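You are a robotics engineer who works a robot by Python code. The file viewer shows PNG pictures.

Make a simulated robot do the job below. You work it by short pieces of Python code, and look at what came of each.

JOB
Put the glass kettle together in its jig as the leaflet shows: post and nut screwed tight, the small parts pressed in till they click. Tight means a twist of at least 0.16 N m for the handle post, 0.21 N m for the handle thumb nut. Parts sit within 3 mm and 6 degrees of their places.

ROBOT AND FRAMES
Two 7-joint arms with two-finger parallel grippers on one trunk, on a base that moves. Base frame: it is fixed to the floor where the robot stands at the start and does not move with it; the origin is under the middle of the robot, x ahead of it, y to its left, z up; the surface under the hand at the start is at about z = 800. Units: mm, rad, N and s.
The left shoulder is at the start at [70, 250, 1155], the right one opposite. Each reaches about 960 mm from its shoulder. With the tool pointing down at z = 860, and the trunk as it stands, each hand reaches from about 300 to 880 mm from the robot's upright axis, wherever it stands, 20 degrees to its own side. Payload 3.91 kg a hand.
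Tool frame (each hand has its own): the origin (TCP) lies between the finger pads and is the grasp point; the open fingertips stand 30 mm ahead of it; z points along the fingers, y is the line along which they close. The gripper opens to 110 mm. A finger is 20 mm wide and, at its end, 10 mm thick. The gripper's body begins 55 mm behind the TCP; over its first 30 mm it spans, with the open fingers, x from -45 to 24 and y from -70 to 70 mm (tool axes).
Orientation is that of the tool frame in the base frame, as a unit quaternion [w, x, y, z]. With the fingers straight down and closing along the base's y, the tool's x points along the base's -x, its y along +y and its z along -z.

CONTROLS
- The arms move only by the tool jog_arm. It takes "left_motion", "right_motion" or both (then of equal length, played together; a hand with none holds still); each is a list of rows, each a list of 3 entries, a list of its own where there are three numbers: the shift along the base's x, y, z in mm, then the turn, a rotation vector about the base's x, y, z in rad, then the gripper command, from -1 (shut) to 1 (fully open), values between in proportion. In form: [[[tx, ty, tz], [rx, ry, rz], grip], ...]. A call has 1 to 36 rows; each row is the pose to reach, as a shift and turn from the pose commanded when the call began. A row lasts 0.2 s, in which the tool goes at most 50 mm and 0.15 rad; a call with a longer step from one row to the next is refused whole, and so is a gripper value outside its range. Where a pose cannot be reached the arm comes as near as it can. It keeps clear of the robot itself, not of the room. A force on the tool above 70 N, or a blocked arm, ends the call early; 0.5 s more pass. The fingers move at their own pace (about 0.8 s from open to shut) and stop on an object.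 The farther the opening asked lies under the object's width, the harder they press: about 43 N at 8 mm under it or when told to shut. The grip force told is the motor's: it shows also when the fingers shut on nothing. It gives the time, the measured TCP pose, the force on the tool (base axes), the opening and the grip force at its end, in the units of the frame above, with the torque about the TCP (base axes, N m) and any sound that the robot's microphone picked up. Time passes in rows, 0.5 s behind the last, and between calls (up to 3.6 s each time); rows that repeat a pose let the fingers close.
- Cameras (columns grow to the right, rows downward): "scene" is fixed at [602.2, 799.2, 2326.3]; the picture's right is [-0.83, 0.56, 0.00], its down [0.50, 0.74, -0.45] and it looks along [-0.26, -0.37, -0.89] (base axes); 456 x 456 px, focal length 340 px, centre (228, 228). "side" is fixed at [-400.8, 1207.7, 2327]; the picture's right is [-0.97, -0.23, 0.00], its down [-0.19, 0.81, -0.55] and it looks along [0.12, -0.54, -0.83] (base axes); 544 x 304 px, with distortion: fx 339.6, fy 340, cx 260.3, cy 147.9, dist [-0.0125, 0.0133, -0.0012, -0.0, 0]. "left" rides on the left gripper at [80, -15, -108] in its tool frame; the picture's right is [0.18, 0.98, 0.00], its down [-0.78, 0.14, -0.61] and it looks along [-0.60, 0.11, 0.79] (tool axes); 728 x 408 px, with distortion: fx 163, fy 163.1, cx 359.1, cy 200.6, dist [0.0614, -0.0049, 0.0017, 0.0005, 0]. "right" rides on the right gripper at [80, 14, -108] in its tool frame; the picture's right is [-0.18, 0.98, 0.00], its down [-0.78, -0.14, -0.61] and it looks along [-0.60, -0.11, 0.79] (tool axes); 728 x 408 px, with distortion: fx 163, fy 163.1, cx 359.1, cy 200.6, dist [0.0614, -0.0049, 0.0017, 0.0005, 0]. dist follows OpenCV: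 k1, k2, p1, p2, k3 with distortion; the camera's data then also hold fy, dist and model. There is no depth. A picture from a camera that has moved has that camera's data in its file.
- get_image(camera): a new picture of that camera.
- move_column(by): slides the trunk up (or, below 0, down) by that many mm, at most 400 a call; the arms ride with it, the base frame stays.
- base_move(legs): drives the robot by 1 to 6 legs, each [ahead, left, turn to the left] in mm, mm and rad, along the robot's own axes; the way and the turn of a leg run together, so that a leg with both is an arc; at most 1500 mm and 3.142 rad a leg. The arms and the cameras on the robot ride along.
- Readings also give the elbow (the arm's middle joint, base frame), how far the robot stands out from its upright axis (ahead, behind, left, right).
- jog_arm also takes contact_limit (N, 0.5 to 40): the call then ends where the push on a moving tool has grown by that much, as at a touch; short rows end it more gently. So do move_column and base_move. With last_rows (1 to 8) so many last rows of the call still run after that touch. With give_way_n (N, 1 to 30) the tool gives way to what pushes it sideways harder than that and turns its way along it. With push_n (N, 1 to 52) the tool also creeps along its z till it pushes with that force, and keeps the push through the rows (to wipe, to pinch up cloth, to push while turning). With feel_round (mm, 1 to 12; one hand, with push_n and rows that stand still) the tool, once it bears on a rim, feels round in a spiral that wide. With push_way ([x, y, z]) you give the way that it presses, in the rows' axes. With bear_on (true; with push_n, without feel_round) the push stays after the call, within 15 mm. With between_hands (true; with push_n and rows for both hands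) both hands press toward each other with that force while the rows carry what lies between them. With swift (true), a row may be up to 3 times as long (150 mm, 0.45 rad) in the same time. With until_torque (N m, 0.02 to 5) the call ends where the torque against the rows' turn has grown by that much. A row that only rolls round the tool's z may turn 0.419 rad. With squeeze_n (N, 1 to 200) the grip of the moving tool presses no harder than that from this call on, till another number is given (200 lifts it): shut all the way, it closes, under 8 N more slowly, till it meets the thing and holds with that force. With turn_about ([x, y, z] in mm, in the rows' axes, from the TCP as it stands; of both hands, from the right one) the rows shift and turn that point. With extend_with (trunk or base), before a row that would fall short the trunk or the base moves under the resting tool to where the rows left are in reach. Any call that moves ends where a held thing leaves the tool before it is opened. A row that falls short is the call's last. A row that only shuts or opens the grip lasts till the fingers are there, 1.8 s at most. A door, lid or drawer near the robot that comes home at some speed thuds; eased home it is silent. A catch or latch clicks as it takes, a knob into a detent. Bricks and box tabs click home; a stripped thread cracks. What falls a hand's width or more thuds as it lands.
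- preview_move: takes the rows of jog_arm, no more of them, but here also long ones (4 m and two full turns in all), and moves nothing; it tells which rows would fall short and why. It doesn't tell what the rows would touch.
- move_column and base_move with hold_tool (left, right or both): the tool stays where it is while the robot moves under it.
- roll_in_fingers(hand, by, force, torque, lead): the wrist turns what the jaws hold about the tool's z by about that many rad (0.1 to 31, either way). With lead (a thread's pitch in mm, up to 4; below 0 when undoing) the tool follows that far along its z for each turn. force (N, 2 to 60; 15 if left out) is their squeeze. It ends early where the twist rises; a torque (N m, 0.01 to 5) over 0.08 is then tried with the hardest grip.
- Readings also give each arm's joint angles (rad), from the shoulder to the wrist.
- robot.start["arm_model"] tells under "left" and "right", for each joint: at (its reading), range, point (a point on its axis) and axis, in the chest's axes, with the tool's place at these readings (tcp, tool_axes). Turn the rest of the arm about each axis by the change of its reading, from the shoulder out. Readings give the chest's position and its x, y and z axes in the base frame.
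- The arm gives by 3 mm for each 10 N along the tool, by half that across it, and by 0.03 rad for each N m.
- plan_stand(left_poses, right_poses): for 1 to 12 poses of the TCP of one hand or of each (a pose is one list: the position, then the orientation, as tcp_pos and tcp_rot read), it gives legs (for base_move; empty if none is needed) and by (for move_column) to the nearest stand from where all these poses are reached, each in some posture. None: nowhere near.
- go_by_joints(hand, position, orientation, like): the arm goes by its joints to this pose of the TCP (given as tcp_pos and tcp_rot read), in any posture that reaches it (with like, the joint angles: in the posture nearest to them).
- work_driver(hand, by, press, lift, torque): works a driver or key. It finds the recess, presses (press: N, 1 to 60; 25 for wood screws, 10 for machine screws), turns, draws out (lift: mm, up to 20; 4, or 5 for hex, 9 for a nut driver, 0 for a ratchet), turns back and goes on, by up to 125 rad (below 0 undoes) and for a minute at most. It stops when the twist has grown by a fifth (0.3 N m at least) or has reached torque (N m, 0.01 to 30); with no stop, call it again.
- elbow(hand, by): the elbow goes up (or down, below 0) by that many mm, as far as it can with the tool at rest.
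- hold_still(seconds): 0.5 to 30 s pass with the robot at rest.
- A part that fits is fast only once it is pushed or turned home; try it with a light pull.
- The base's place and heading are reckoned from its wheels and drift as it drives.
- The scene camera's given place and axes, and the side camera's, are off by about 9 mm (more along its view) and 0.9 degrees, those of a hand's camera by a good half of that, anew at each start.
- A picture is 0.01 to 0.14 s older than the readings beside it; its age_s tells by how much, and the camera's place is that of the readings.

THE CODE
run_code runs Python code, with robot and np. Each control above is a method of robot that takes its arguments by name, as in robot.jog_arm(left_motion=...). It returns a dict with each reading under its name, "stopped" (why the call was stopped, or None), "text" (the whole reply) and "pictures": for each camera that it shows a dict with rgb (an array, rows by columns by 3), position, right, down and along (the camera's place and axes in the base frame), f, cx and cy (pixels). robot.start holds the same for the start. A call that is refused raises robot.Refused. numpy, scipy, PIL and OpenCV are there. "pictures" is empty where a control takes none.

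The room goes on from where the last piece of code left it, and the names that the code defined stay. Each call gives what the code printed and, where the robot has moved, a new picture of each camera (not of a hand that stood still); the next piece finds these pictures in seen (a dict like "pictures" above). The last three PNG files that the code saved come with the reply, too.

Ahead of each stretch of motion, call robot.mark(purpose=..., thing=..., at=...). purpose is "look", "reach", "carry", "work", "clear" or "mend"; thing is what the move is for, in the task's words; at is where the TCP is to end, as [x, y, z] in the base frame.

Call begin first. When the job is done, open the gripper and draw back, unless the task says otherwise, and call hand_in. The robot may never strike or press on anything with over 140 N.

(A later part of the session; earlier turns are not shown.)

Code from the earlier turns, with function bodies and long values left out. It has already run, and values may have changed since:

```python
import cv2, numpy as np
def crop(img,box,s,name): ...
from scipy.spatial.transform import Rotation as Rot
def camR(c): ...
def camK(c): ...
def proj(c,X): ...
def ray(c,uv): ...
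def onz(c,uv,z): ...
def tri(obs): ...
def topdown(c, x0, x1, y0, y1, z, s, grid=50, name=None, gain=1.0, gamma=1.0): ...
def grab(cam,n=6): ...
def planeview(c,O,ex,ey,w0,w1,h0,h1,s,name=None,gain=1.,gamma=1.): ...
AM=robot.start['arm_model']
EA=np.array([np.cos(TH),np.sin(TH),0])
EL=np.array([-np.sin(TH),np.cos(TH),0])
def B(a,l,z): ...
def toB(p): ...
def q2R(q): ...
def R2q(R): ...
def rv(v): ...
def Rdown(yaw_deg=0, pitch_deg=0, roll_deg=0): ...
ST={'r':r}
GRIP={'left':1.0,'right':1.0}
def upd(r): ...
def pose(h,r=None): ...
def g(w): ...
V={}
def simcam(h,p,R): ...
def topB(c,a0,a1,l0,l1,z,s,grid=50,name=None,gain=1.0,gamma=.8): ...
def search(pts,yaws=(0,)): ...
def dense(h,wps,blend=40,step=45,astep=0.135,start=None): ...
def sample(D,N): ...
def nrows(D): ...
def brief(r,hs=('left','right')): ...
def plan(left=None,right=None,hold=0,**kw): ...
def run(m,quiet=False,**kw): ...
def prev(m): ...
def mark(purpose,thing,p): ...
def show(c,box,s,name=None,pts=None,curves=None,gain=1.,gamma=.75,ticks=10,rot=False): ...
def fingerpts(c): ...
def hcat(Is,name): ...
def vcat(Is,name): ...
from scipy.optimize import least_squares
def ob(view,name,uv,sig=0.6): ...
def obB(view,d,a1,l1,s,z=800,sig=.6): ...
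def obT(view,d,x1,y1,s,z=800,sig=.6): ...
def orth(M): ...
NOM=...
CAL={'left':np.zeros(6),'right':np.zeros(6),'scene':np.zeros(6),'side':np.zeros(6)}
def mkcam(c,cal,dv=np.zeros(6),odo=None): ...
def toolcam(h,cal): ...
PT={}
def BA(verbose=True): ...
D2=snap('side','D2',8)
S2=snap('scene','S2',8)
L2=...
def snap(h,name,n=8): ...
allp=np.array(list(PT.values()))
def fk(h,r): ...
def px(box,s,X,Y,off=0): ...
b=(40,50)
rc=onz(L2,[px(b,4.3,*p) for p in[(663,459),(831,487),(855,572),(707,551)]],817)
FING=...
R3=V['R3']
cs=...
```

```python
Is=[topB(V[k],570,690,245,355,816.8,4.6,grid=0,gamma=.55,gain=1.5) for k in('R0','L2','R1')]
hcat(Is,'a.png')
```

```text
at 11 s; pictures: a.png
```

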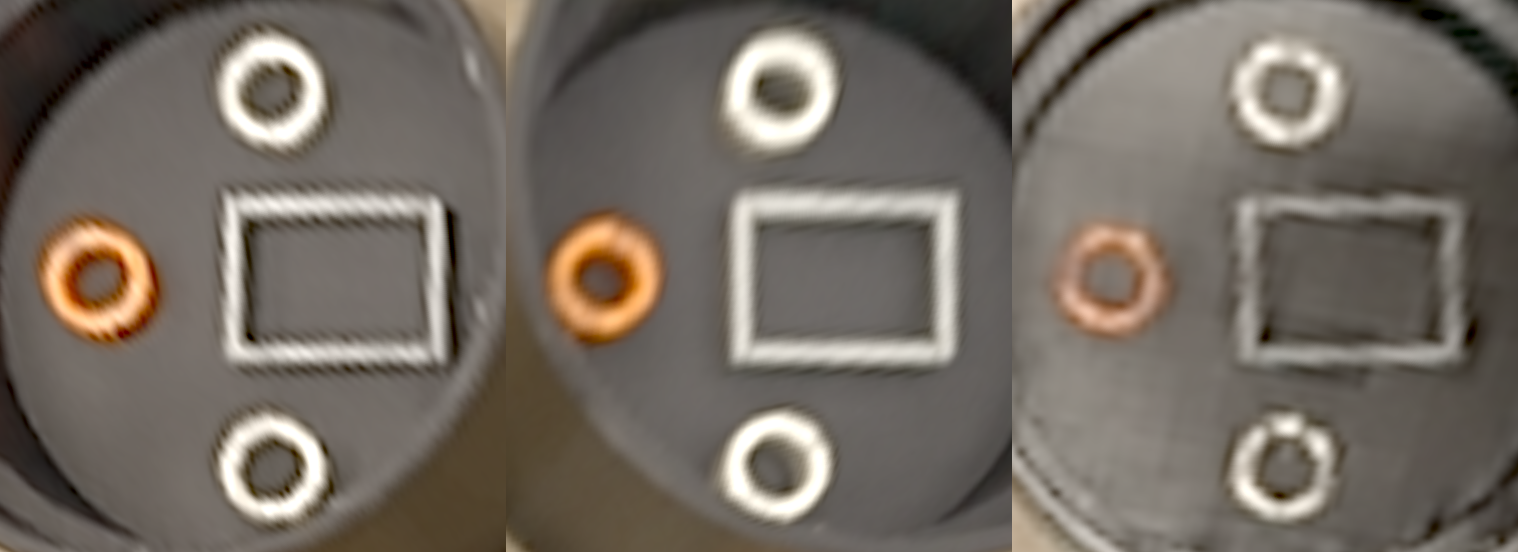

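```python
CMD={'right':(B(815.2,99.3,936.8),Rdown(123.05,.15,.1)),'left':(B(562.8,470,916.3),Rdown(0,.1,0))}
_dense=dense
def dense(h,wps,**kw): return _dense(h,wps,start=CMD[h],**kw)
def run(m,quiet=False,**kw):
    r=upd(robot.jog_arm(**m,**kw))
    for k in m:
        h=k.split('_')[0];row=m[k][-1];GRIP[h]=row[2]
        p,R=CMD[h];p=p+row[0];R=rv(row[1])@R;pm,Rm=pose(h)
        if r['stopped'] or np.linalg.norm(pm-p)>5 or 'push_n' in kw or 'give_way_n' in kw: CMD[h]=(pm,Rm)
        else:
            k_=.35 if np.linalg.norm(r[h+'_contact_force'])<3 and np.linalg.norm(row[0])>3 else 0
            CMD[h]=(p+k_*(pm-p),rv(k_*Rot.from_matrix(Rm@R.T).as_rotvec())@R)
    if not quiet: brief(r,[k.split('_')[0] for k in m])
    return r
def rel(h,steps,grip=None):
    # steps: list of board-frame shifts
    return {h+'_motion':[[B(*s).round(3).tolist(),[0,0,0],GRIP[h] if grip is None else grip] for s in steps]}
tR=B(811.2,103.3,839.5);tL=B(566.2,471.9,838.5)
m=plan(right=[(B(811.2,103.3,880),Rdown(124.7),g(44),30),(tR,None,None,20)],left=[(B(566.2,471.9,875),Rdown(0),g(32),30),(tL,None,None,20)])
mark("reach","blue block and red switch (small parts)",tR)
r=run(m);R4=snap('right','R4');L3=snap('left','L3')
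def circ(c,r,n=48,a0=0,a1=360): t=np.radians(np.linspace(a0,a1,n,endpoint=False));return np.asarray(c)+r*(np.cos(t)[:,None]*EA+np.sin(t)[:,None]*EL)
def tpt(c,x,y,z): return c['tcp']+c['Rt']@np.array([x,y,z],float)
def tline(c,a,b,n=20): return np.linspace(tpt(c,*a),tpt(c,*b),n)
def cross(c,z,k=22): return np.r_[tline(c,(-k,0,z),(k,0,z)),tline(c,(0,-k,z),(0,k,z))]
hcat([show(R4,(315,140,405,220),8,curves=[cross(R4,R4['tcp'][2]-818)],pts=fingerpts(R4)),show(L3,(315,140,405,220),8,curves=[cross(L3,L3['tcp'][2]-817.3)],pts=fingerpts(L3))],'a.png')
```

```text
left B [568.4 470.7 840. ] ypr [-0.07 -0.1   0.13] F [ 1.3 -1.2  1.6] M [-0.06 -0.07  0.05] w 32.4 0.3 q [-1.154, 2.559, 0.674, 2.189, 1.487, -0.845, 1.485] elb [ 519.  745. 1279.]
right B [811.  105.9 842.1] ypr [1.2454e+02 7.0000e-02 1.5000e-01] F [-0.2 -0.8  1.9] M [-0.   -0.01 -0.03] w 44.0 0.0 q [1.365, 0.529, -1.55, 1.354, 1.412, -1.45, -1.349] elb [ 542. -149. 1082.]
t: 12.2 | left joints allow a turn about the tool's z of: [4.363, -1.396] | right joints allow a turn about the tool's z of: [4.363, -1.571] | stopped: None | chest z 1154.0
at 12 s; pictures: scene, right, left, side, a.png
```

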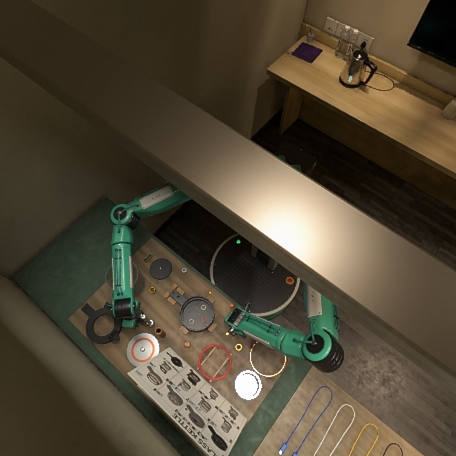

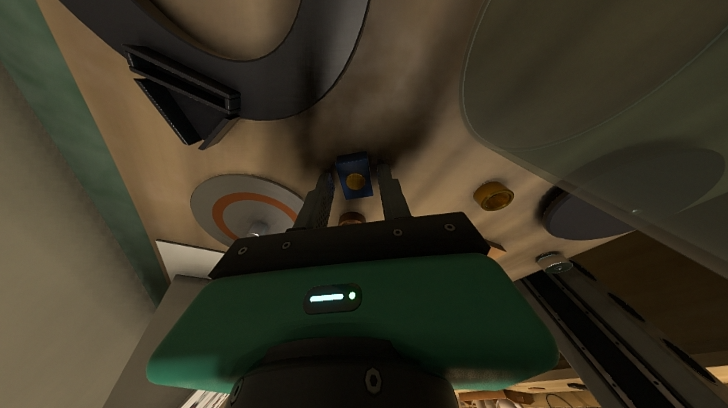

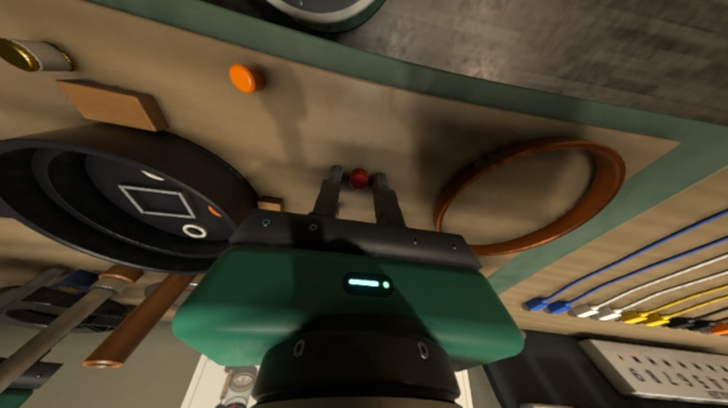

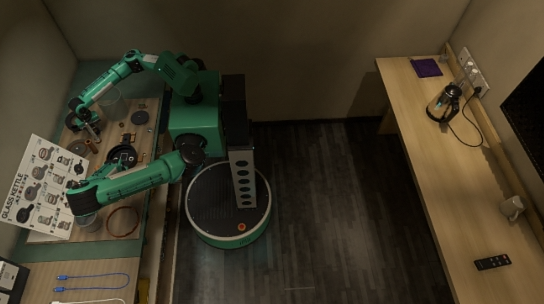

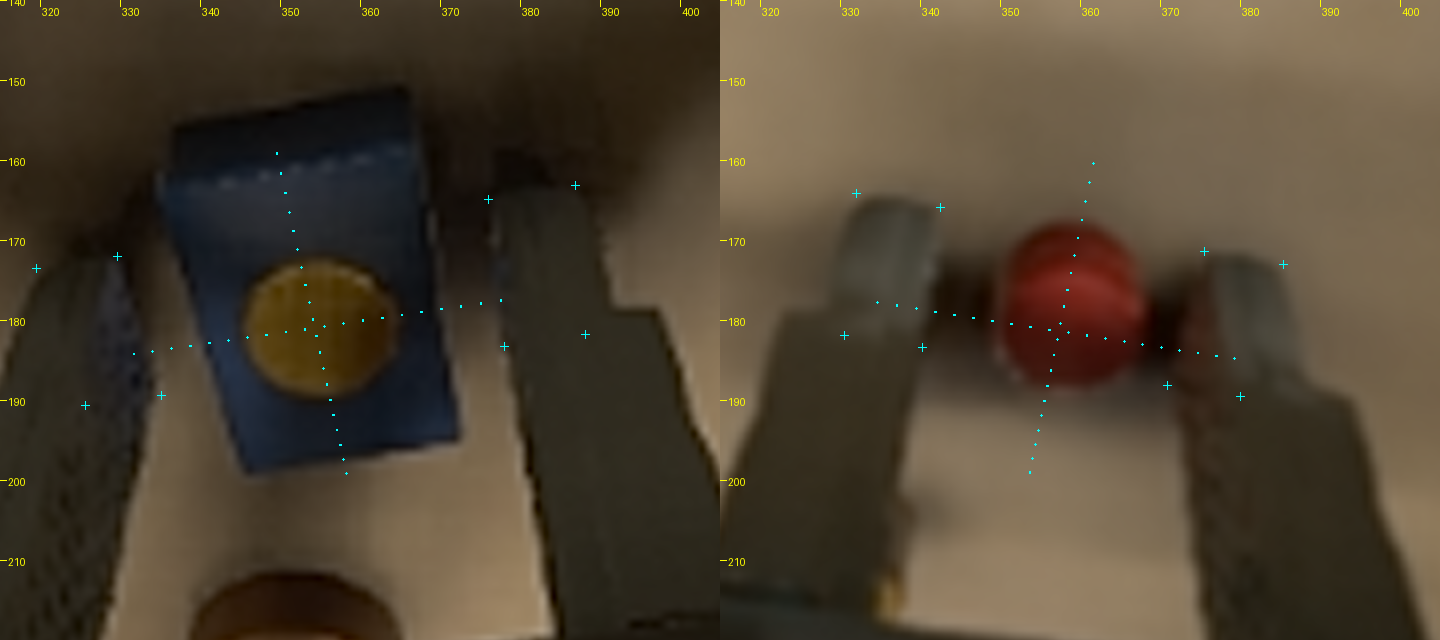

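```python
for h,c in(('right',R4),('left',L3)):
    print(h,toB(r['pictures'][h]['position']).round(1),toB(c['raw']['position']).round(1),toB(seen[h]['position']).round(1),toB(robot.get_image(camera=h)['pictures'][h]['position']).round(1), toB(c['tcp']+c['Rt']@NOM[h][0]).round(1))
    a=cv2.cvtColor(r['pictures'][h]['rgb'].astype(np.float32),cv2.COLOR_RGB2GRAY)[40:160,200:520];b_=cv2.cvtColor(grab(h,4)['rgb'],cv2.COLOR_RGB2GRAY)[40:160,200:520]
    print(cv2.phaseCorrelate(a,b_,cv2.createHanningWindow((320,120),cv2.CV_32F)))
    print((toB(fk(h,r)[0]+[2.6,2.9,-1.4])).round(1))
def totool(c,X): return (np.asarray(X)-c['tcp'])@c['Rt']
cs=onz(R4,[px((315,140),8,*p) for p in[(158,187),(418,148),(462,438),(247,476)]],818);print(toB(cs).round(1),toB(cs.mean(0)),totool(R4,cs).round(1))
print(toB(onz(R4,[px((315,140),8,*p) for p in[(172,128),(408,88)]],804)).round(1))
```

```text
Traceback (most recent call last):
  File "code19", line 3, in <module>
    print(h,toB(r['pictures'][h]['position']).round(1),toB(c['raw']['position']).round(1),toB(seen[h]['position']).round(1),toB(robot.get_image(camera=h)['pictures'][h]['position']).round(1), toB(c['tcp']+c['Rt']@NOM[h][0]).round(1))
                ~~~~~~~~~~~~~^^^
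KeyError: 'right'
at 12 s; pictures: none, as the robot has not moved
```

```python
for h,c in(('right',R4),('left',L3)):
    print(h,toB(c['raw']['position']).round(1),toB(robot.get_image(camera=h)['pictures'][h]['position']).round(1), toB(c['tcp']+c['Rt']@NOM[h][0]).round(1))
    a=cv2.cvtColor(c['rgb'].astype(np.float32),cv2.COLOR_RGB2GRAY)[40:160,200:520].copy();b_=cv2.cvtColor(grab(h,4)['rgb'],cv2.COLOR_RGB2GRAY)[40:160,200:520].copy()
    print(cv2.phaseCorrelate(a,b_,cv2.createHanningWindow((320,120),cv2.CV_32F)))
    print((toB(fk(h,r)[0]+[2.6,2.9,-1.4])).round(1))
def totool(c,X): return (np.asarray(X)-c['tcp'])@c['Rt']
cs=onz(R4,[px((315,140),8,*p) for p in[(158,187),(418,148),(462,438),(247,476)]],818);print(toB(cs).round(1),toB(cs.mean(0)),totool(R4,cs).round(1))
print(toB(onz(R4,[px((315,140),8,*p) for p in[(172,128),(408,88)]],804)).round(1))
```

```text
right [842.1  31.5 948.8] [842.1  31.5 948.8] [845.3  31.9 949.6]
((-0.01821448856043162, 0.014383494077890191), 0.9773244489232699)
[811.2 105.9 842.5]
left [486.8 458.4 948. ] [486.8 458.4 948. ] [488.2 456.  947.7]
((0.04492220460338103, 0.07309334018721358), 0.9193714255094528)
[568.4 471.9 839.4]
[[833.7  96.8 818. ]
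 [809.9  80.8 818. ]
 [787.6 112.8 818. ]
 [809.9 129.7 818. ]] [810.28403213 105.04732576 818.        ] [[ 20.4 -13.6  24. ]
 [ 20.1  15.   24.1]
 [-18.9  15.2  24.2]
 [-20.2 -12.7  24.1]]
[[833.9  96.  804. ]
 [810.9  80.1 804. ]]
at 12 s; pictures: none, as the robot has not moved
```

```python
mark("reach","blue block and red switch (small parts)",pose('right')[0])
r=run({**rel('right',[(0,0,0)],-1),**rel('left',[(0,0,0)],-1)})
R5=snap('right','R5');L4=snap('left','L4')
hcat([show(R5,(315,140,405,220),8,curves=[cross(R5,24)],pts=fingerpts(R5)),show(L4,(315,140,405,220),8,curves=[cross(L4,22.5)],pts=fingerpts(L4))],'a.png')
```

```text
right B [810.7 105.5 842.3] ypr [1.2454e+02 7.0000e-02 1.5000e-01] F [-0.4  0.3 -0.2] M [ 0.01 -0.01  0.  ] w 26.8 43.1 q [1.365, 0.529, -1.55, 1.353, 1.412, -1.452, -1.351] elb [ 542. -149. 1082.]
left B [567.5 472.6 839.5] ypr [ 0.04 -0.1   0.13] F [-0.1  0.3  2. ] M [-0.06 -0.02 -0.01] w 17.1 43.1 q [-1.154, 2.557, 0.674, 2.19, 1.487, -0.845, 1.485] elb [ 519.  745. 1279.]
t: 12.8 | left joints allow a turn about the tool's z of: [4.363, -1.396] | right joints allow a turn about the tool's z of: [4.363, -1.571] | stopped: None | chest z 1153.9
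at 13 s; pictures: scene, right, left, side, a.png
```

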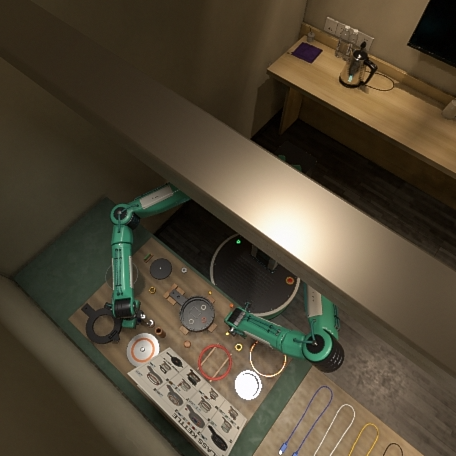

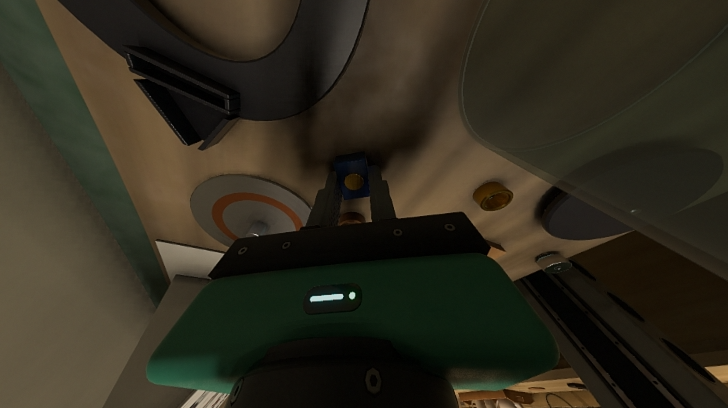

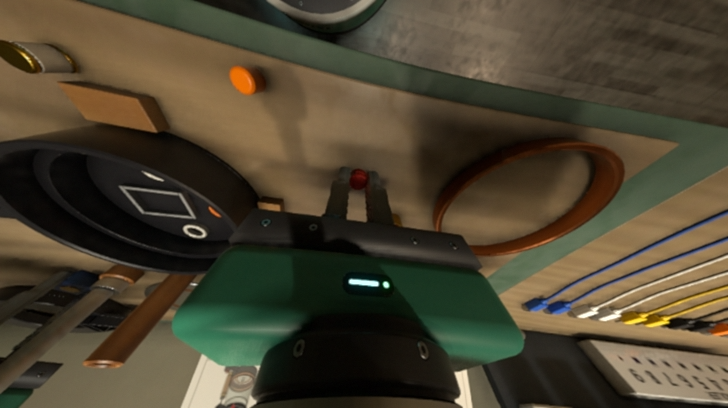

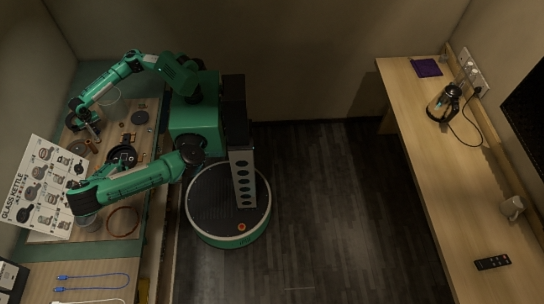

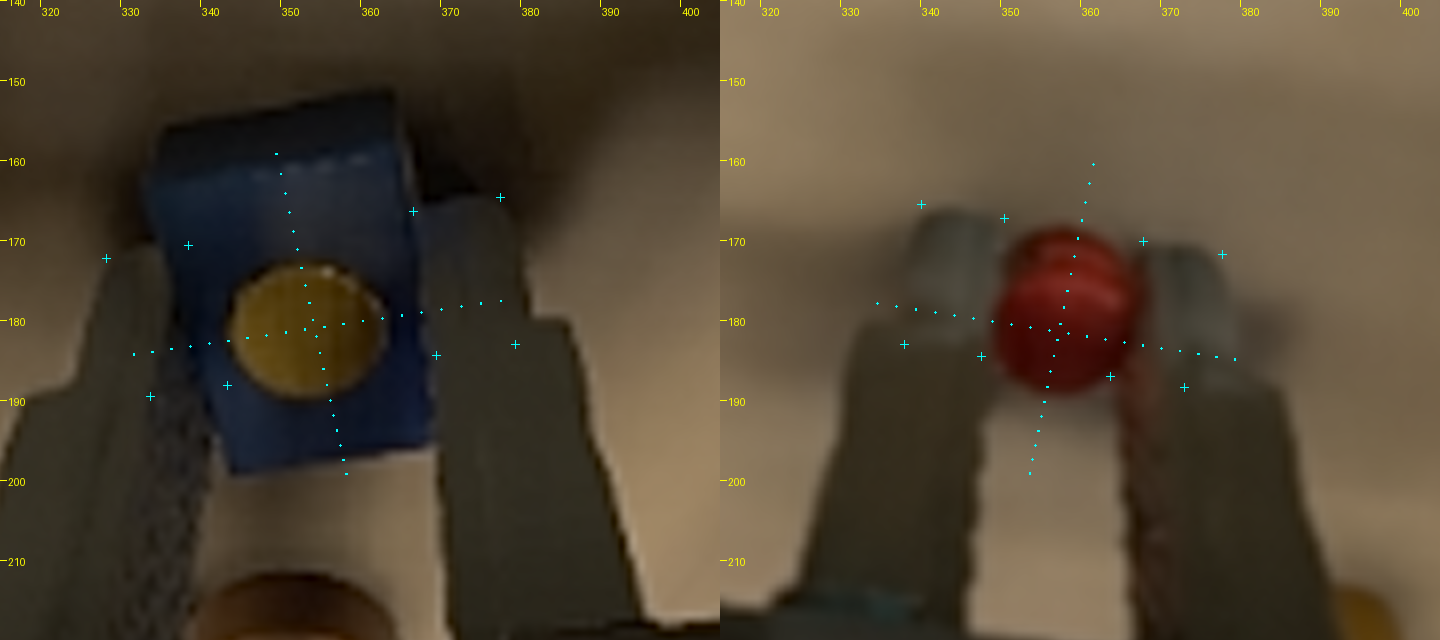

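```python
tR=B(629,282,872)
m=plan(right=[(B(811,103,975),Rdown(124.7),None,35),(B(690,120,965),Rdown(108)),(B(629,282,930),Rdown(89.7)),(tR,None,None,25)],left=[(B(567,465,895),Rdown(0))],blend=[30,60,30])
p=prev(m)
if 'every row' in p['text']:
    mark("carry","blue block (small part)",tR)
    r=run(m);R6=snap('right','R6',12);L5=snap('left','L5',12)
    allp=np.array(list(PT.values()))
    hcat([show(R6,(295,110,415,220),7,curves=[cross(R6,24)],pts=allp,gamma=.6),show(L5,(160,125,280,225),7,pts=allp,gamma=.6)],'a.png')
```

```text
14 rows: every row is in reach
left B [567.7 464.3 892.6] ypr [ 0.04 -0.1   0.13] F [-0.1  0.   0.3] M [-0.01 -0.02 -0.02] w 17.0 43.8 q [-1.04, 2.538, 0.726, 2.224, 1.635, -0.911, 1.419] elb [ 499.  750. 1311.]
right B [623.8 280.9 871.9] ypr [8.985e+01 4.000e-02 3.200e-01] F [-0.3  0.7 -0.7] M [ 0.   -0.02 -0.01] w 26.8 43.0 q [1.377, 0.351, -1.588, 1.834, 1.375, -1.538, -0.086] elb [ 570.  -87. 1081.]
t: 16.2 | left joints allow a turn about the tool's z of: [4.363, -1.571] | right joints allow a turn about the tool's z of: [3.316, -2.793] | stopped: None | chest z 1154.0
at 16 s; pictures: scene, right, left, side, a.png
```

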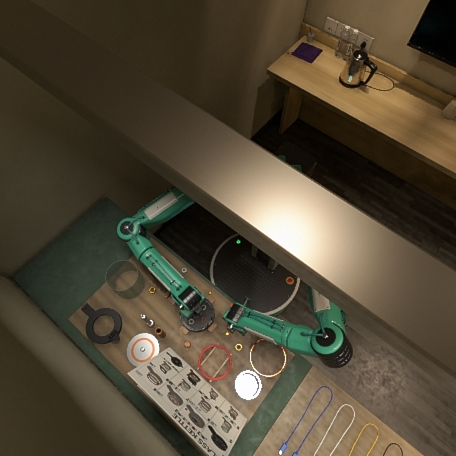

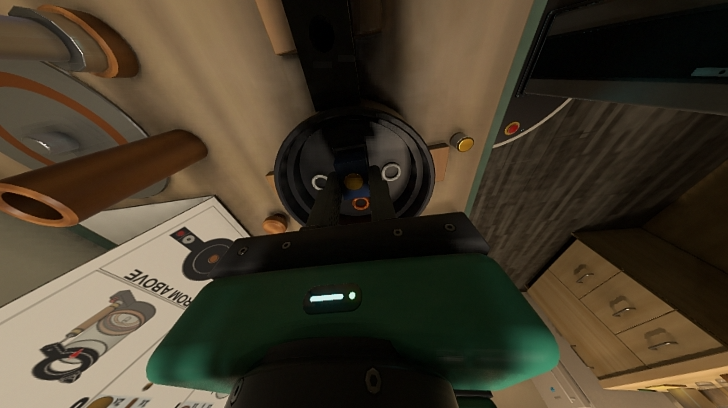

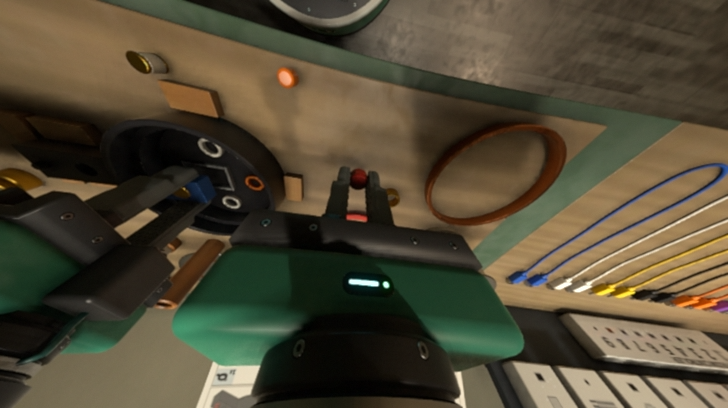

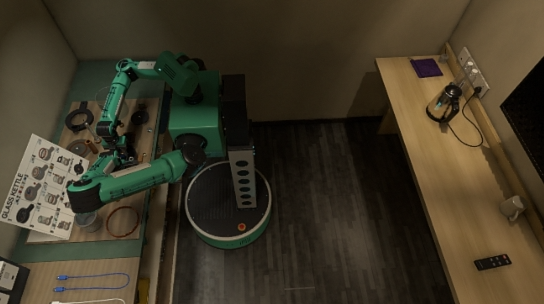

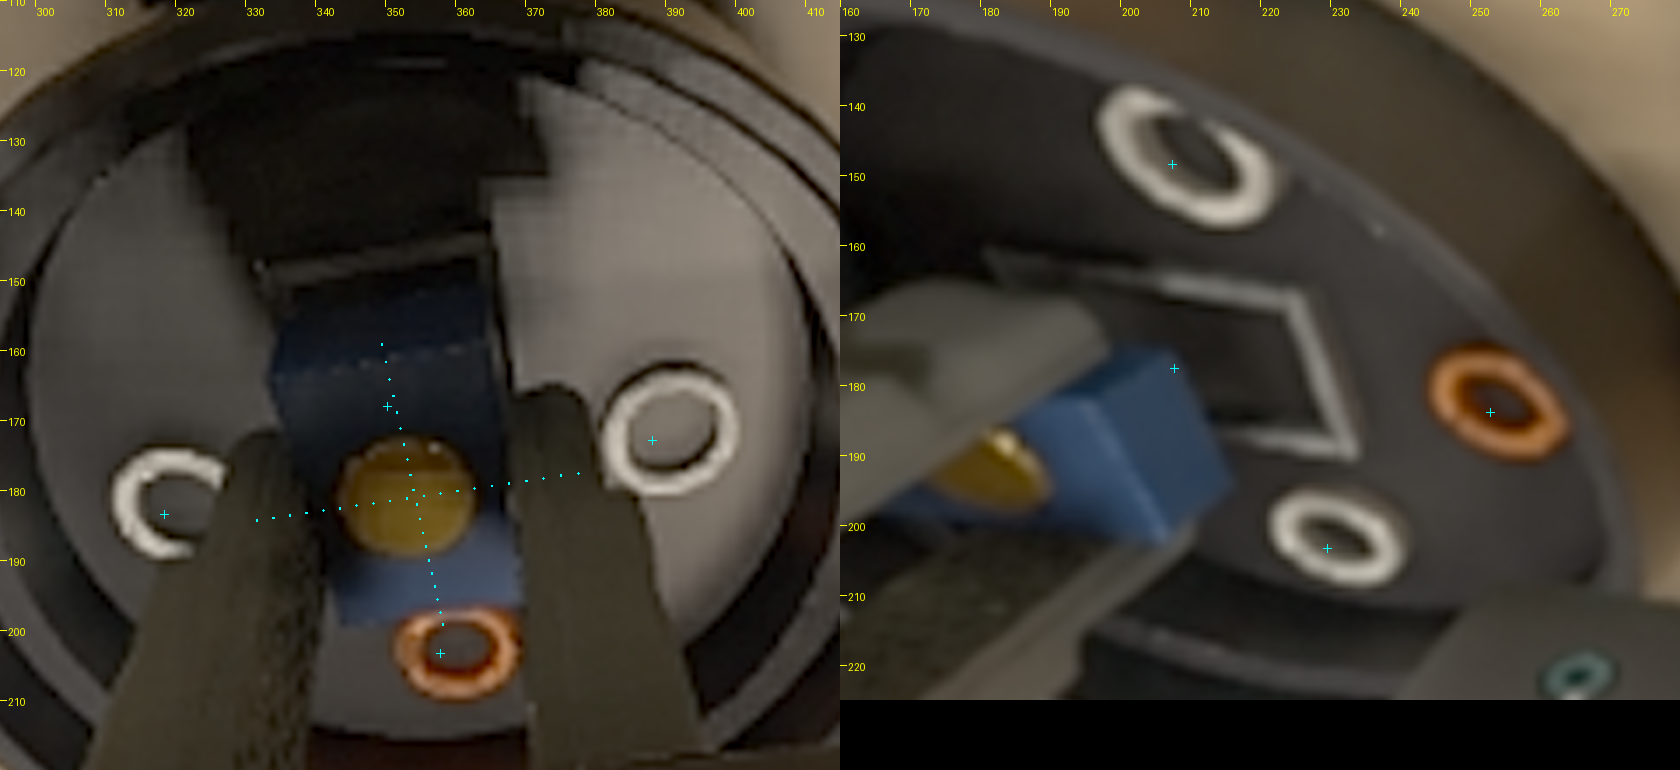

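```python
from scipy.ndimage import map_coordinates,gaussian_filter1d
def samp(c,X,ch=None):
    uv=proj(c,X);im=np.asarray(c['rgb'],float);im=im.mean(2) if ch is None else im@np.array(ch,float)
    return map_coordinates(im,[uv[...,1],uv[...,0]],order=3,mode='nearest')
def fitcirc(c,C,r,mode='ridge',w=3.,arc=(0,360),n=72,ch=None,fixr=False,it=3,keep=.35,ret=False):
    # mode: ridge (bright ring), 'up' (brighter outside), 'dn' (darker outside), 'abs'
    C=np.array(C,float);th=np.radians(np.linspace(arc[0],arc[1],n,endpoint=(arc[1]-arc[0])<360));U=np.cos(th)[:,None]*EA+np.sin(th)[:,None]*EL
    for k in range(it):
        ds=np.linspace(-w,w,61);Pf=samp(c,C+U[:,None,:]*(r+ds)[None,:,None],ch)
        if mode=='ridge': Sg=gaussian_filter1d(Pf,3,axis=1);st=Sg.max(1)-np.maximum(Sg[:,0],Sg[:,-1])
        else:
            Sg=gaussian_filter1d(Pf,2,axis=1,order=1);Sg={'up':Sg,'dn':-Sg,'abs':np.abs(Sg)}[mode];st=Sg.max(1)
        j=Sg.argmax(1);ok=(j>2)&(j<58)&(st>keep*np.percentile(st,80))
        if mode=='ridge':
            Wt=np.clip(Sg-(Sg.max(1)-st*.6)[:,None],0,None);d=(Wt*ds).sum(1)/(Wt.sum(1)+1e-9)
        else: d=ds[j]
        E=(C+U*(r+d)[:,None])[ok]
        f=lambda x:np.linalg.norm(E[:,:2]-x[:2],axis=1)-(r if fixr else x[2])
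        s=least_squares(f,[C[0],C[1],r],loss='cauchy',f_scale=.3);C[:2]=s.x[:2]
        if not fixr:r=s.x[2]
    res=f(s.x)
    if ret:return C,r,E[np.abs(res)<1]
    return C,r,int((np.abs(res)<.5).sum()),float(np.median(np.abs(res)))
for vn in('R0','L0','R1','L2','L3','R6','L5'):
    for n in('wf','wn','orr'):
        if vn=='L3' and n!='wf':continue
        C0=PT[n].copy();C0[2]=816.8
        if vn=='R6':C0+=B(-2.5,-1.5,0)
        C,rr,k,e=fitcirc(V[vn],C0,9.3,w=4.5,ch=(1,0,0))
        print(vn,n,toB(C).round(1),round(rr,1),k,round(e,2))
        if k>25: ob(vn,n,proj(V[vn],C),.3)
```

```text
R0 wf [670.1 296.  816.8] 9.2 72 0.06
R0 wn [588.3 296.  816.8] 9.2 72 0.1
R0 orr [629.3 334.  816.8] 9.2 72 0.08
L0 wf [669.8 295.5 816.8] 8.8 72 0.11
L0 wn [588.7 295.5 816.8] 9.0 68 0.18
L0 orr [629.3 333.3 816.8] 8.6 72 0.07
R1 wf [670.1 295.3 816.8] 9.1 67 0.17
R1 wn [588.2 296.  816.8] 9.1 67 0.11
R1 orr [629.5 333.7 816.8] 9.2 63 0.16
L2 wf [670.2 295.4 816.8] 9.1 72 0.12
L2 wn [588.7 296.1 816.8] 9.1 72 0.05
L2 orr [629.5 333.7 816.8] 9.1 72 0.1
L3 wf [669.7 295.  816.8] 9.1 72 0.06
R6 wf [666.7 294.8 816.8] 9.1 41 0.13
R6 wn [585.2 295.6 816.8] 9.2 72 0.12
R6 orr [626.3 333.1 816.8] 9.0 68 0.12
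L5 wf [667.  297.7 816.8] 9.0 70 0.07
L5 wn [586.6 298.4 816.8] 8.9 60 0.11
L5 orr [627.  335.2 816.8] 8.9 70 0.1
at 16 s; pictures: none, as the robot has not moved
```

```python
print({k:r[k] for k in('robot x, y, heading','chest position','chest axes')})
for vn in('R1','L2','L3','L5'):
    C,rr,k,e=fitcirc(V[vn],PT['lamp'],6,'abs',w=3.5,ch=(1,0.3,-1));print(vn,toB(C).round(1),round(rr,1),k,round(e,2))
for vn in('R6','L5'):
    c=V[vn];print(vn,toB(c['raw']['position']-(c['tcp']+c['Rt']@NOM[c['hand']][0])).round(1),(toB(fk(c['hand'],r)[0]+[2.6,2.9,-1.4]-c['tcp'])).round(1))
S3=snap('scene','S3',4);D3=snap('side','D3',4)
for A_,B_,box in((S2,S3,(215,235,300,300)),(D2,D3,(205,205,275,255))):
    a=cv2.cvtColor(A_['rgb'],cv2.COLOR_RGB2GRAY)[box[1]:box[3],box[0]:box[2]].copy();b_=cv2.cvtColor(B_['rgb'],cv2.COLOR_RGB2GRAY)[box[1]:box[3],box[0]:box[2]].copy()
    print(cv2.phaseCorrelate(a,b_,cv2.createHanningWindow(a.shape[::-1],cv2.CV_32F)))
```

```text
{'robot x, y, heading': [42.5, 311.1, 0.267], 'chest position': [50.4, 312.2, 1154.0], 'chest axes': [[0.965, 0.2624, -0.004], [-0.2624, 0.965, -0.0006], [0.0037, 0.0016, 1.0]]}
R1 [504.7 387.7 823.6] 6.4 63 0.12
L2 [504.7 388.3 823.6] 6.9 72 0.12
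L3 [505.1 387.6 823.6] 6.8 72 0.11
L5 [504.  389.  823.6] 6.9 72 0.11
R6 [ 0.   0.5 -1.1] [3.2 1.1 0.4]
L5 [0.4 1.1 1. ] [1.2 0.7 1.8]
((-0.13821156541943935, -0.1681309925989396), 1.009419400309339)
((-0.08442399676369661, -0.02427138400322093), 1.0688494372367858)
at 16 s; pictures: none, as the robot has not moved
```

```python
def ridgepos(c,P0,P1,nrm,w=4,n=15,ch=None):
    L=np.linspace(P0,P1,n);ds=np.linspace(-w,w,61);Pf=gaussian_filter1d(samp(c,L[:,None,:]+ds[None,:,None]*nrm,ch),3,axis=1)
    st=Pf.max(1)-np.maximum(Pf[:,0],Pf[:,-1]);Wt=np.clip(Pf-(Pf.max(1)-st*.6)[:,None],0,None);d=(Wt*ds).sum(1)/(Wt.sum(1)+1e-9)
    return d
for vn in('R0','R1','L2'):
    c=V[vn];z=816.8
    d=[ridgepos(c,B(612.5,266,z),B(612.5,298,z),EA),ridgepos(c,B(645.5,266,z),B(645.5,298,z),EA),ridgepos(c,B(618,260,z),B(640,260,z),EL),ridgepos(c,B(618,304.5,z),B(640,304.5,z),EL)]
    v=[np.median(x)+o for x,o in zip(d,(612.5,645.5,260,304.5))]
    print(vn,np.round(v,1),'centre',(v[0]+v[1])/2,(v[2]+v[3])/2,'slope deg',[round(np.degrees(np.polyfit(np.linspace(0,32,15),x,1)[0]),1) for x in d[:2]])
def intool(c,uv,zt):
    v=ray(c,uv)@c['Rt'];p=totool(c,c['position']);return p+v*((zt-p[2])/v[...,2])[...,None]
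print(intool(R5,[px((315,140),8,*p) for p in[(143,182),(408,148),(230,475)]],24).round(1))
print(intool(R5,[px((315,140),8,*p) for p in[(160,130),(393,90)]],38).round(1))
C,rr,k,e=fitcirc(R5,tpt(R5,0,0,21),9,'dn',ch=(1,1,-1));print(totool(R5,C),rr,k)
C,rr,k,e=fitcirc(R6,tpt(R6,0,0,21),9,'dn',ch=(1,1,-1.5));print(totool(R6,C),rr,k)
print(toB(onz(R6,[px((295,110),7,263,268),px((295,110),7,488,238)],816.8)).round(1))
```

```text
R0 [613.4 645.6 260.3 304.5] centre 629.467227544845 282.3916773647129 slope deg [np.float64(-0.2), np.float64(0.0)]
R1 [613.  645.4 259.4 303.8] centre 629.1948588261976 281.62661850757456 slope deg [np.float64(-0.1), np.float64(0.5)]
L2 [613.5 645.8 259.5 303.8] centre 629.6418232172803 281.6352164647776 slope deg [np.float64(0.1), np.float64(-0.0)]
[[ 21.3 -15.   24. ]
 [ 20.3  14.   24. ]
 [-19.6 -14.8  24. ]]
[[ 21.2 -14.8  38. ]
 [ 21.4  12.8  38. ]]
[ 1.23275959 -0.44603866 20.99738009] 8.837325836501718 68
[ 1.5614185  -0.82131939 20.99421225] 8.871243497192431 72
[[642.3 257.8 816.8]
 [609.5 259.1 816.8]]
at 16 s; pictures: none, as the robot has not moved
```

```python
REF={'wf':B(670.05,295.5,816.8),'wn':B(588.45,295.9,816.8),'orr':B(629.4,333.7,816.8),'rect':B(629.4,281.8,816.8)}
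def ringshift(c,names=('wf','wn','orr'),guess=(0,0)):
    out=[]
    for n in names:
        C,rr,k,e=fitcirc(c,REF[n]+B(*guess,0),9.1,w=4.5,ch=(1,0,0),fixr=True,it=4);print(' ',n,toB(C-REF[n]).round(2),k,round(e,2))
        if k>24:out.append((C-REF[n],k))
    return np.average([o[0] for o in out],0,[o[1] for o in out])
mark("carry","blue block (small part)",pose('right')[0]+B(1.7,1,-13))
r=run(rel('right',[(1.7,1,-7),(1.7,1,-13)]));R7=snap('right','R7',12)
sh=ringshift(R7,guess=(-2,0));part=tpt(R7,.9,-.5,38.3);print('need',toB(REF['rect']+sh-part).round(2))
show(R7,(310,125,400,210),8,'a.png',gamma=.55)
```

```text
right B [628.2 281.7 858.7] ypr [8.985e+01 4.000e-02 3.200e-01] F [ 0.1 -0.4 -0.1] M [-0.02 -0.04 -0.01] w 26.8 42.7 q [1.36, 0.347, -1.599, 1.815, 1.356, -1.524, -0.098] elb [ 568.  -86. 1076.]
t: 17.1 | right joints allow a turn about the tool's z of: [3.316, -2.793] | stopped: None | chest z 1154.0
  wf [-2.39 -0.57  0.  ] 32 0.1
  wn [-2.22 -0.48  0.  ] 72 0.07
  orr [-2.   -1.26  0.  ] 64 0.15
need [-1.23  0.18 -3.6 ]
at 17 s; pictures: scene, right, side, a.png
```

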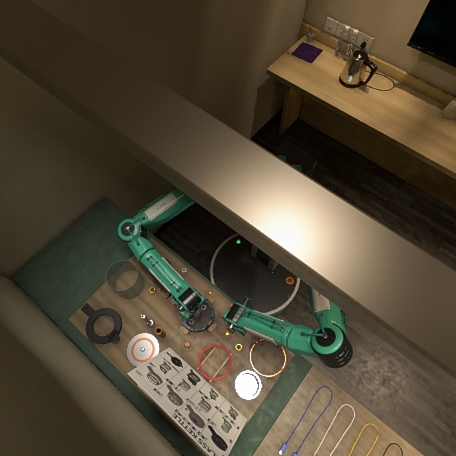

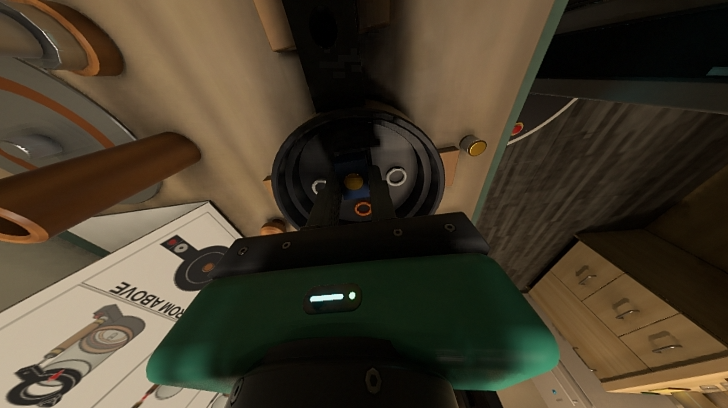

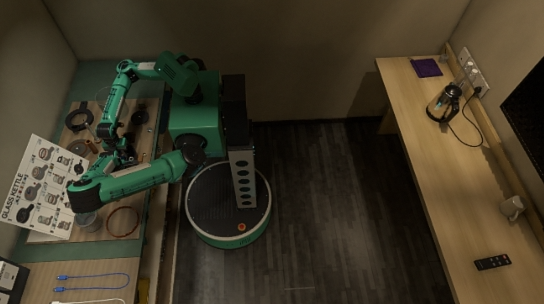

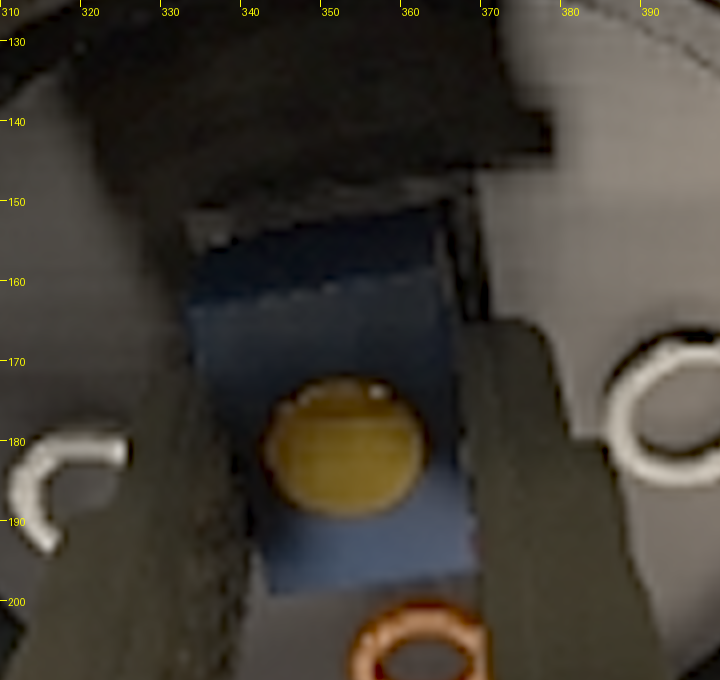

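```python
mark("work","blue block (small part)",pose('right')[0]+B(-1.2,.2,-8))
r=run(rel('right',[(-1.2,.2,-1.5),(-1.2,.2,-3.5),(-1.2,.2,-5.5),(-1.2,.2,-7.5),(-1.2,.2,-9.5),(-1.2,.2,-11.5)]),contact_limit=6);R8=snap('right','R8',12)
sh=ringshift(R8,guess=(-2,0));part=tpt(R8,.9,-.5,38.3);print('need',toB(REF['rect']+sh-part).round(2))
L6=snap('left','L6',12)
hcat([show(R8,(310,125,400,210),8,gamma=.55),show(L6,(175,135,265,220),8,gamma=.55)],'a.png')
```

```text
right B [627.3 281.7 851.5] ypr [89.85 -0.12  0.34] F [ 0.8 -0.8  0.6] M [-0.   -0.05  0.01] w 26.8 42.6 q [1.351, 0.346, -1.604, 1.813, 1.344, -1.518, -0.098] elb [ 565.  -82. 1067.]
t: 18.8 | right joints allow a turn about the tool's z of: [3.316, -2.793] | stopped in row 6 (right hand): the force on the tool changed by as much as was asked; the commanded pose now lies on the row's line, as far along as the tool got | stopped: stopped in row 6 (right hand): the force on the tool changed by as much as was asked; the commanded pose now lies on the row's line, as far along as the tool got | chest z 1154.5
  wf [-2.84 -1.48  0.  ] 36 0.08
  wn [-2.1  -1.49  0.  ] 72 0.1
  orr [-2.15 -2.53  0.  ] 72 0.14
need [-0.49 -0.84  3.6 ]
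at 19 s; pictures: scene, right, side, a.png
```

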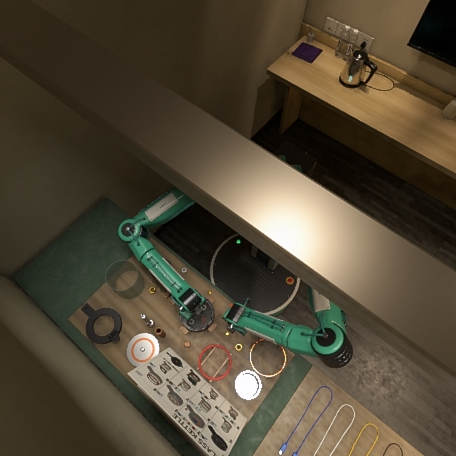

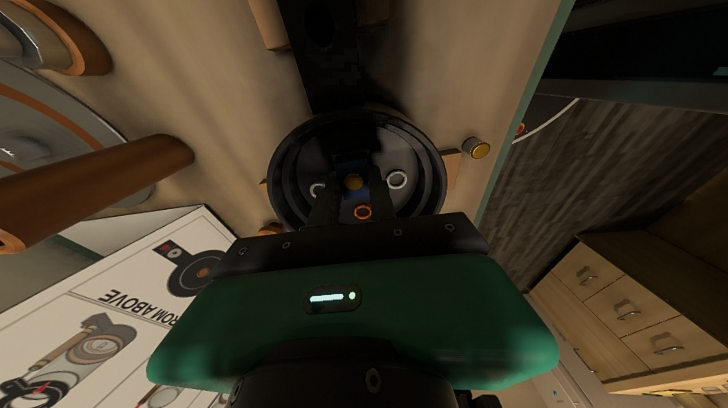

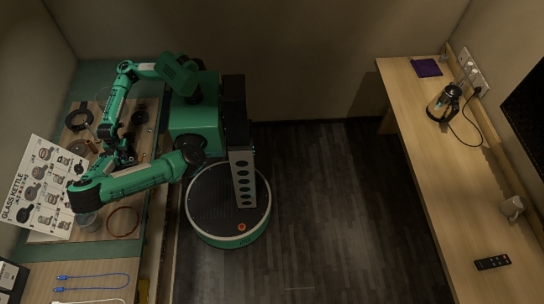

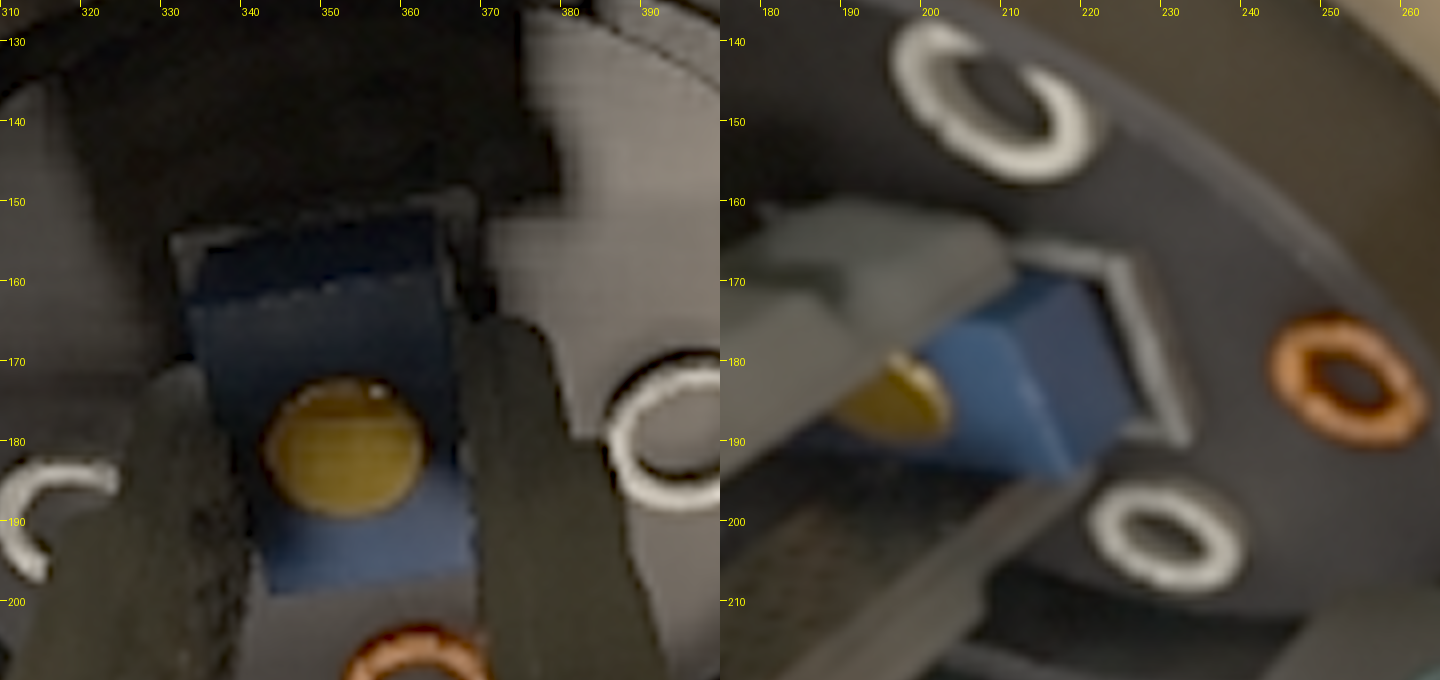

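```python
mark("work","blue block (small part)",pose('right')[0]+B(0,0,-3))
r=run(rel('right',[(0,0,0)]*4),push_n=25,feel_round=2.5);R9=snap('right','R9',12)
sh=ringshift(R9,guess=(-2,0));part=tpt(R9,.9,-.5,38.3);print('need',toB(REF['rect']+sh-part).round(2))
L7=snap('left','L7',12)
hcat([show(R9,(310,125,400,210),8,gamma=.55),show(L7,(175,135,265,220),8,gamma=.55)],'a.png')
```

```text
right B [627.4 283.5 850.4] ypr [ 8.953e+01  3.200e-01 -4.000e-02] F [ 0.1 -0.   3.9] M [-0.04  0.02  0.  ] w 26.8 43.1 q [1.333, 0.346, -1.593, 1.815, 1.326, -1.518, -0.091] elb [ 567.  -82. 1065.]
t: 29.4 | right joints allow a turn about the tool's z of: [3.316, -2.793] | the right tool went since the first touch: [-1.2, 1.0, -3.0] | stopped in row 4 (right hand): it sank and bears again, or is held from two sides; the commanded pose is now the measured one | stopped: stopped in row 4 (right hand): it sank and bears again, or is held from two sides; the commanded pose is now the measured one | chest z 1154.3
  wf [-1.6 -0.7  0. ] 40 0.1
  wn [-2.21 -0.78  0.  ] 72 0.11
  orr [-1.74 -0.98  0.  ] 72 0.13
need [-0.44 -1.81  4.7 ]
at 29 s; pictures: scene, right, side, a.png
```

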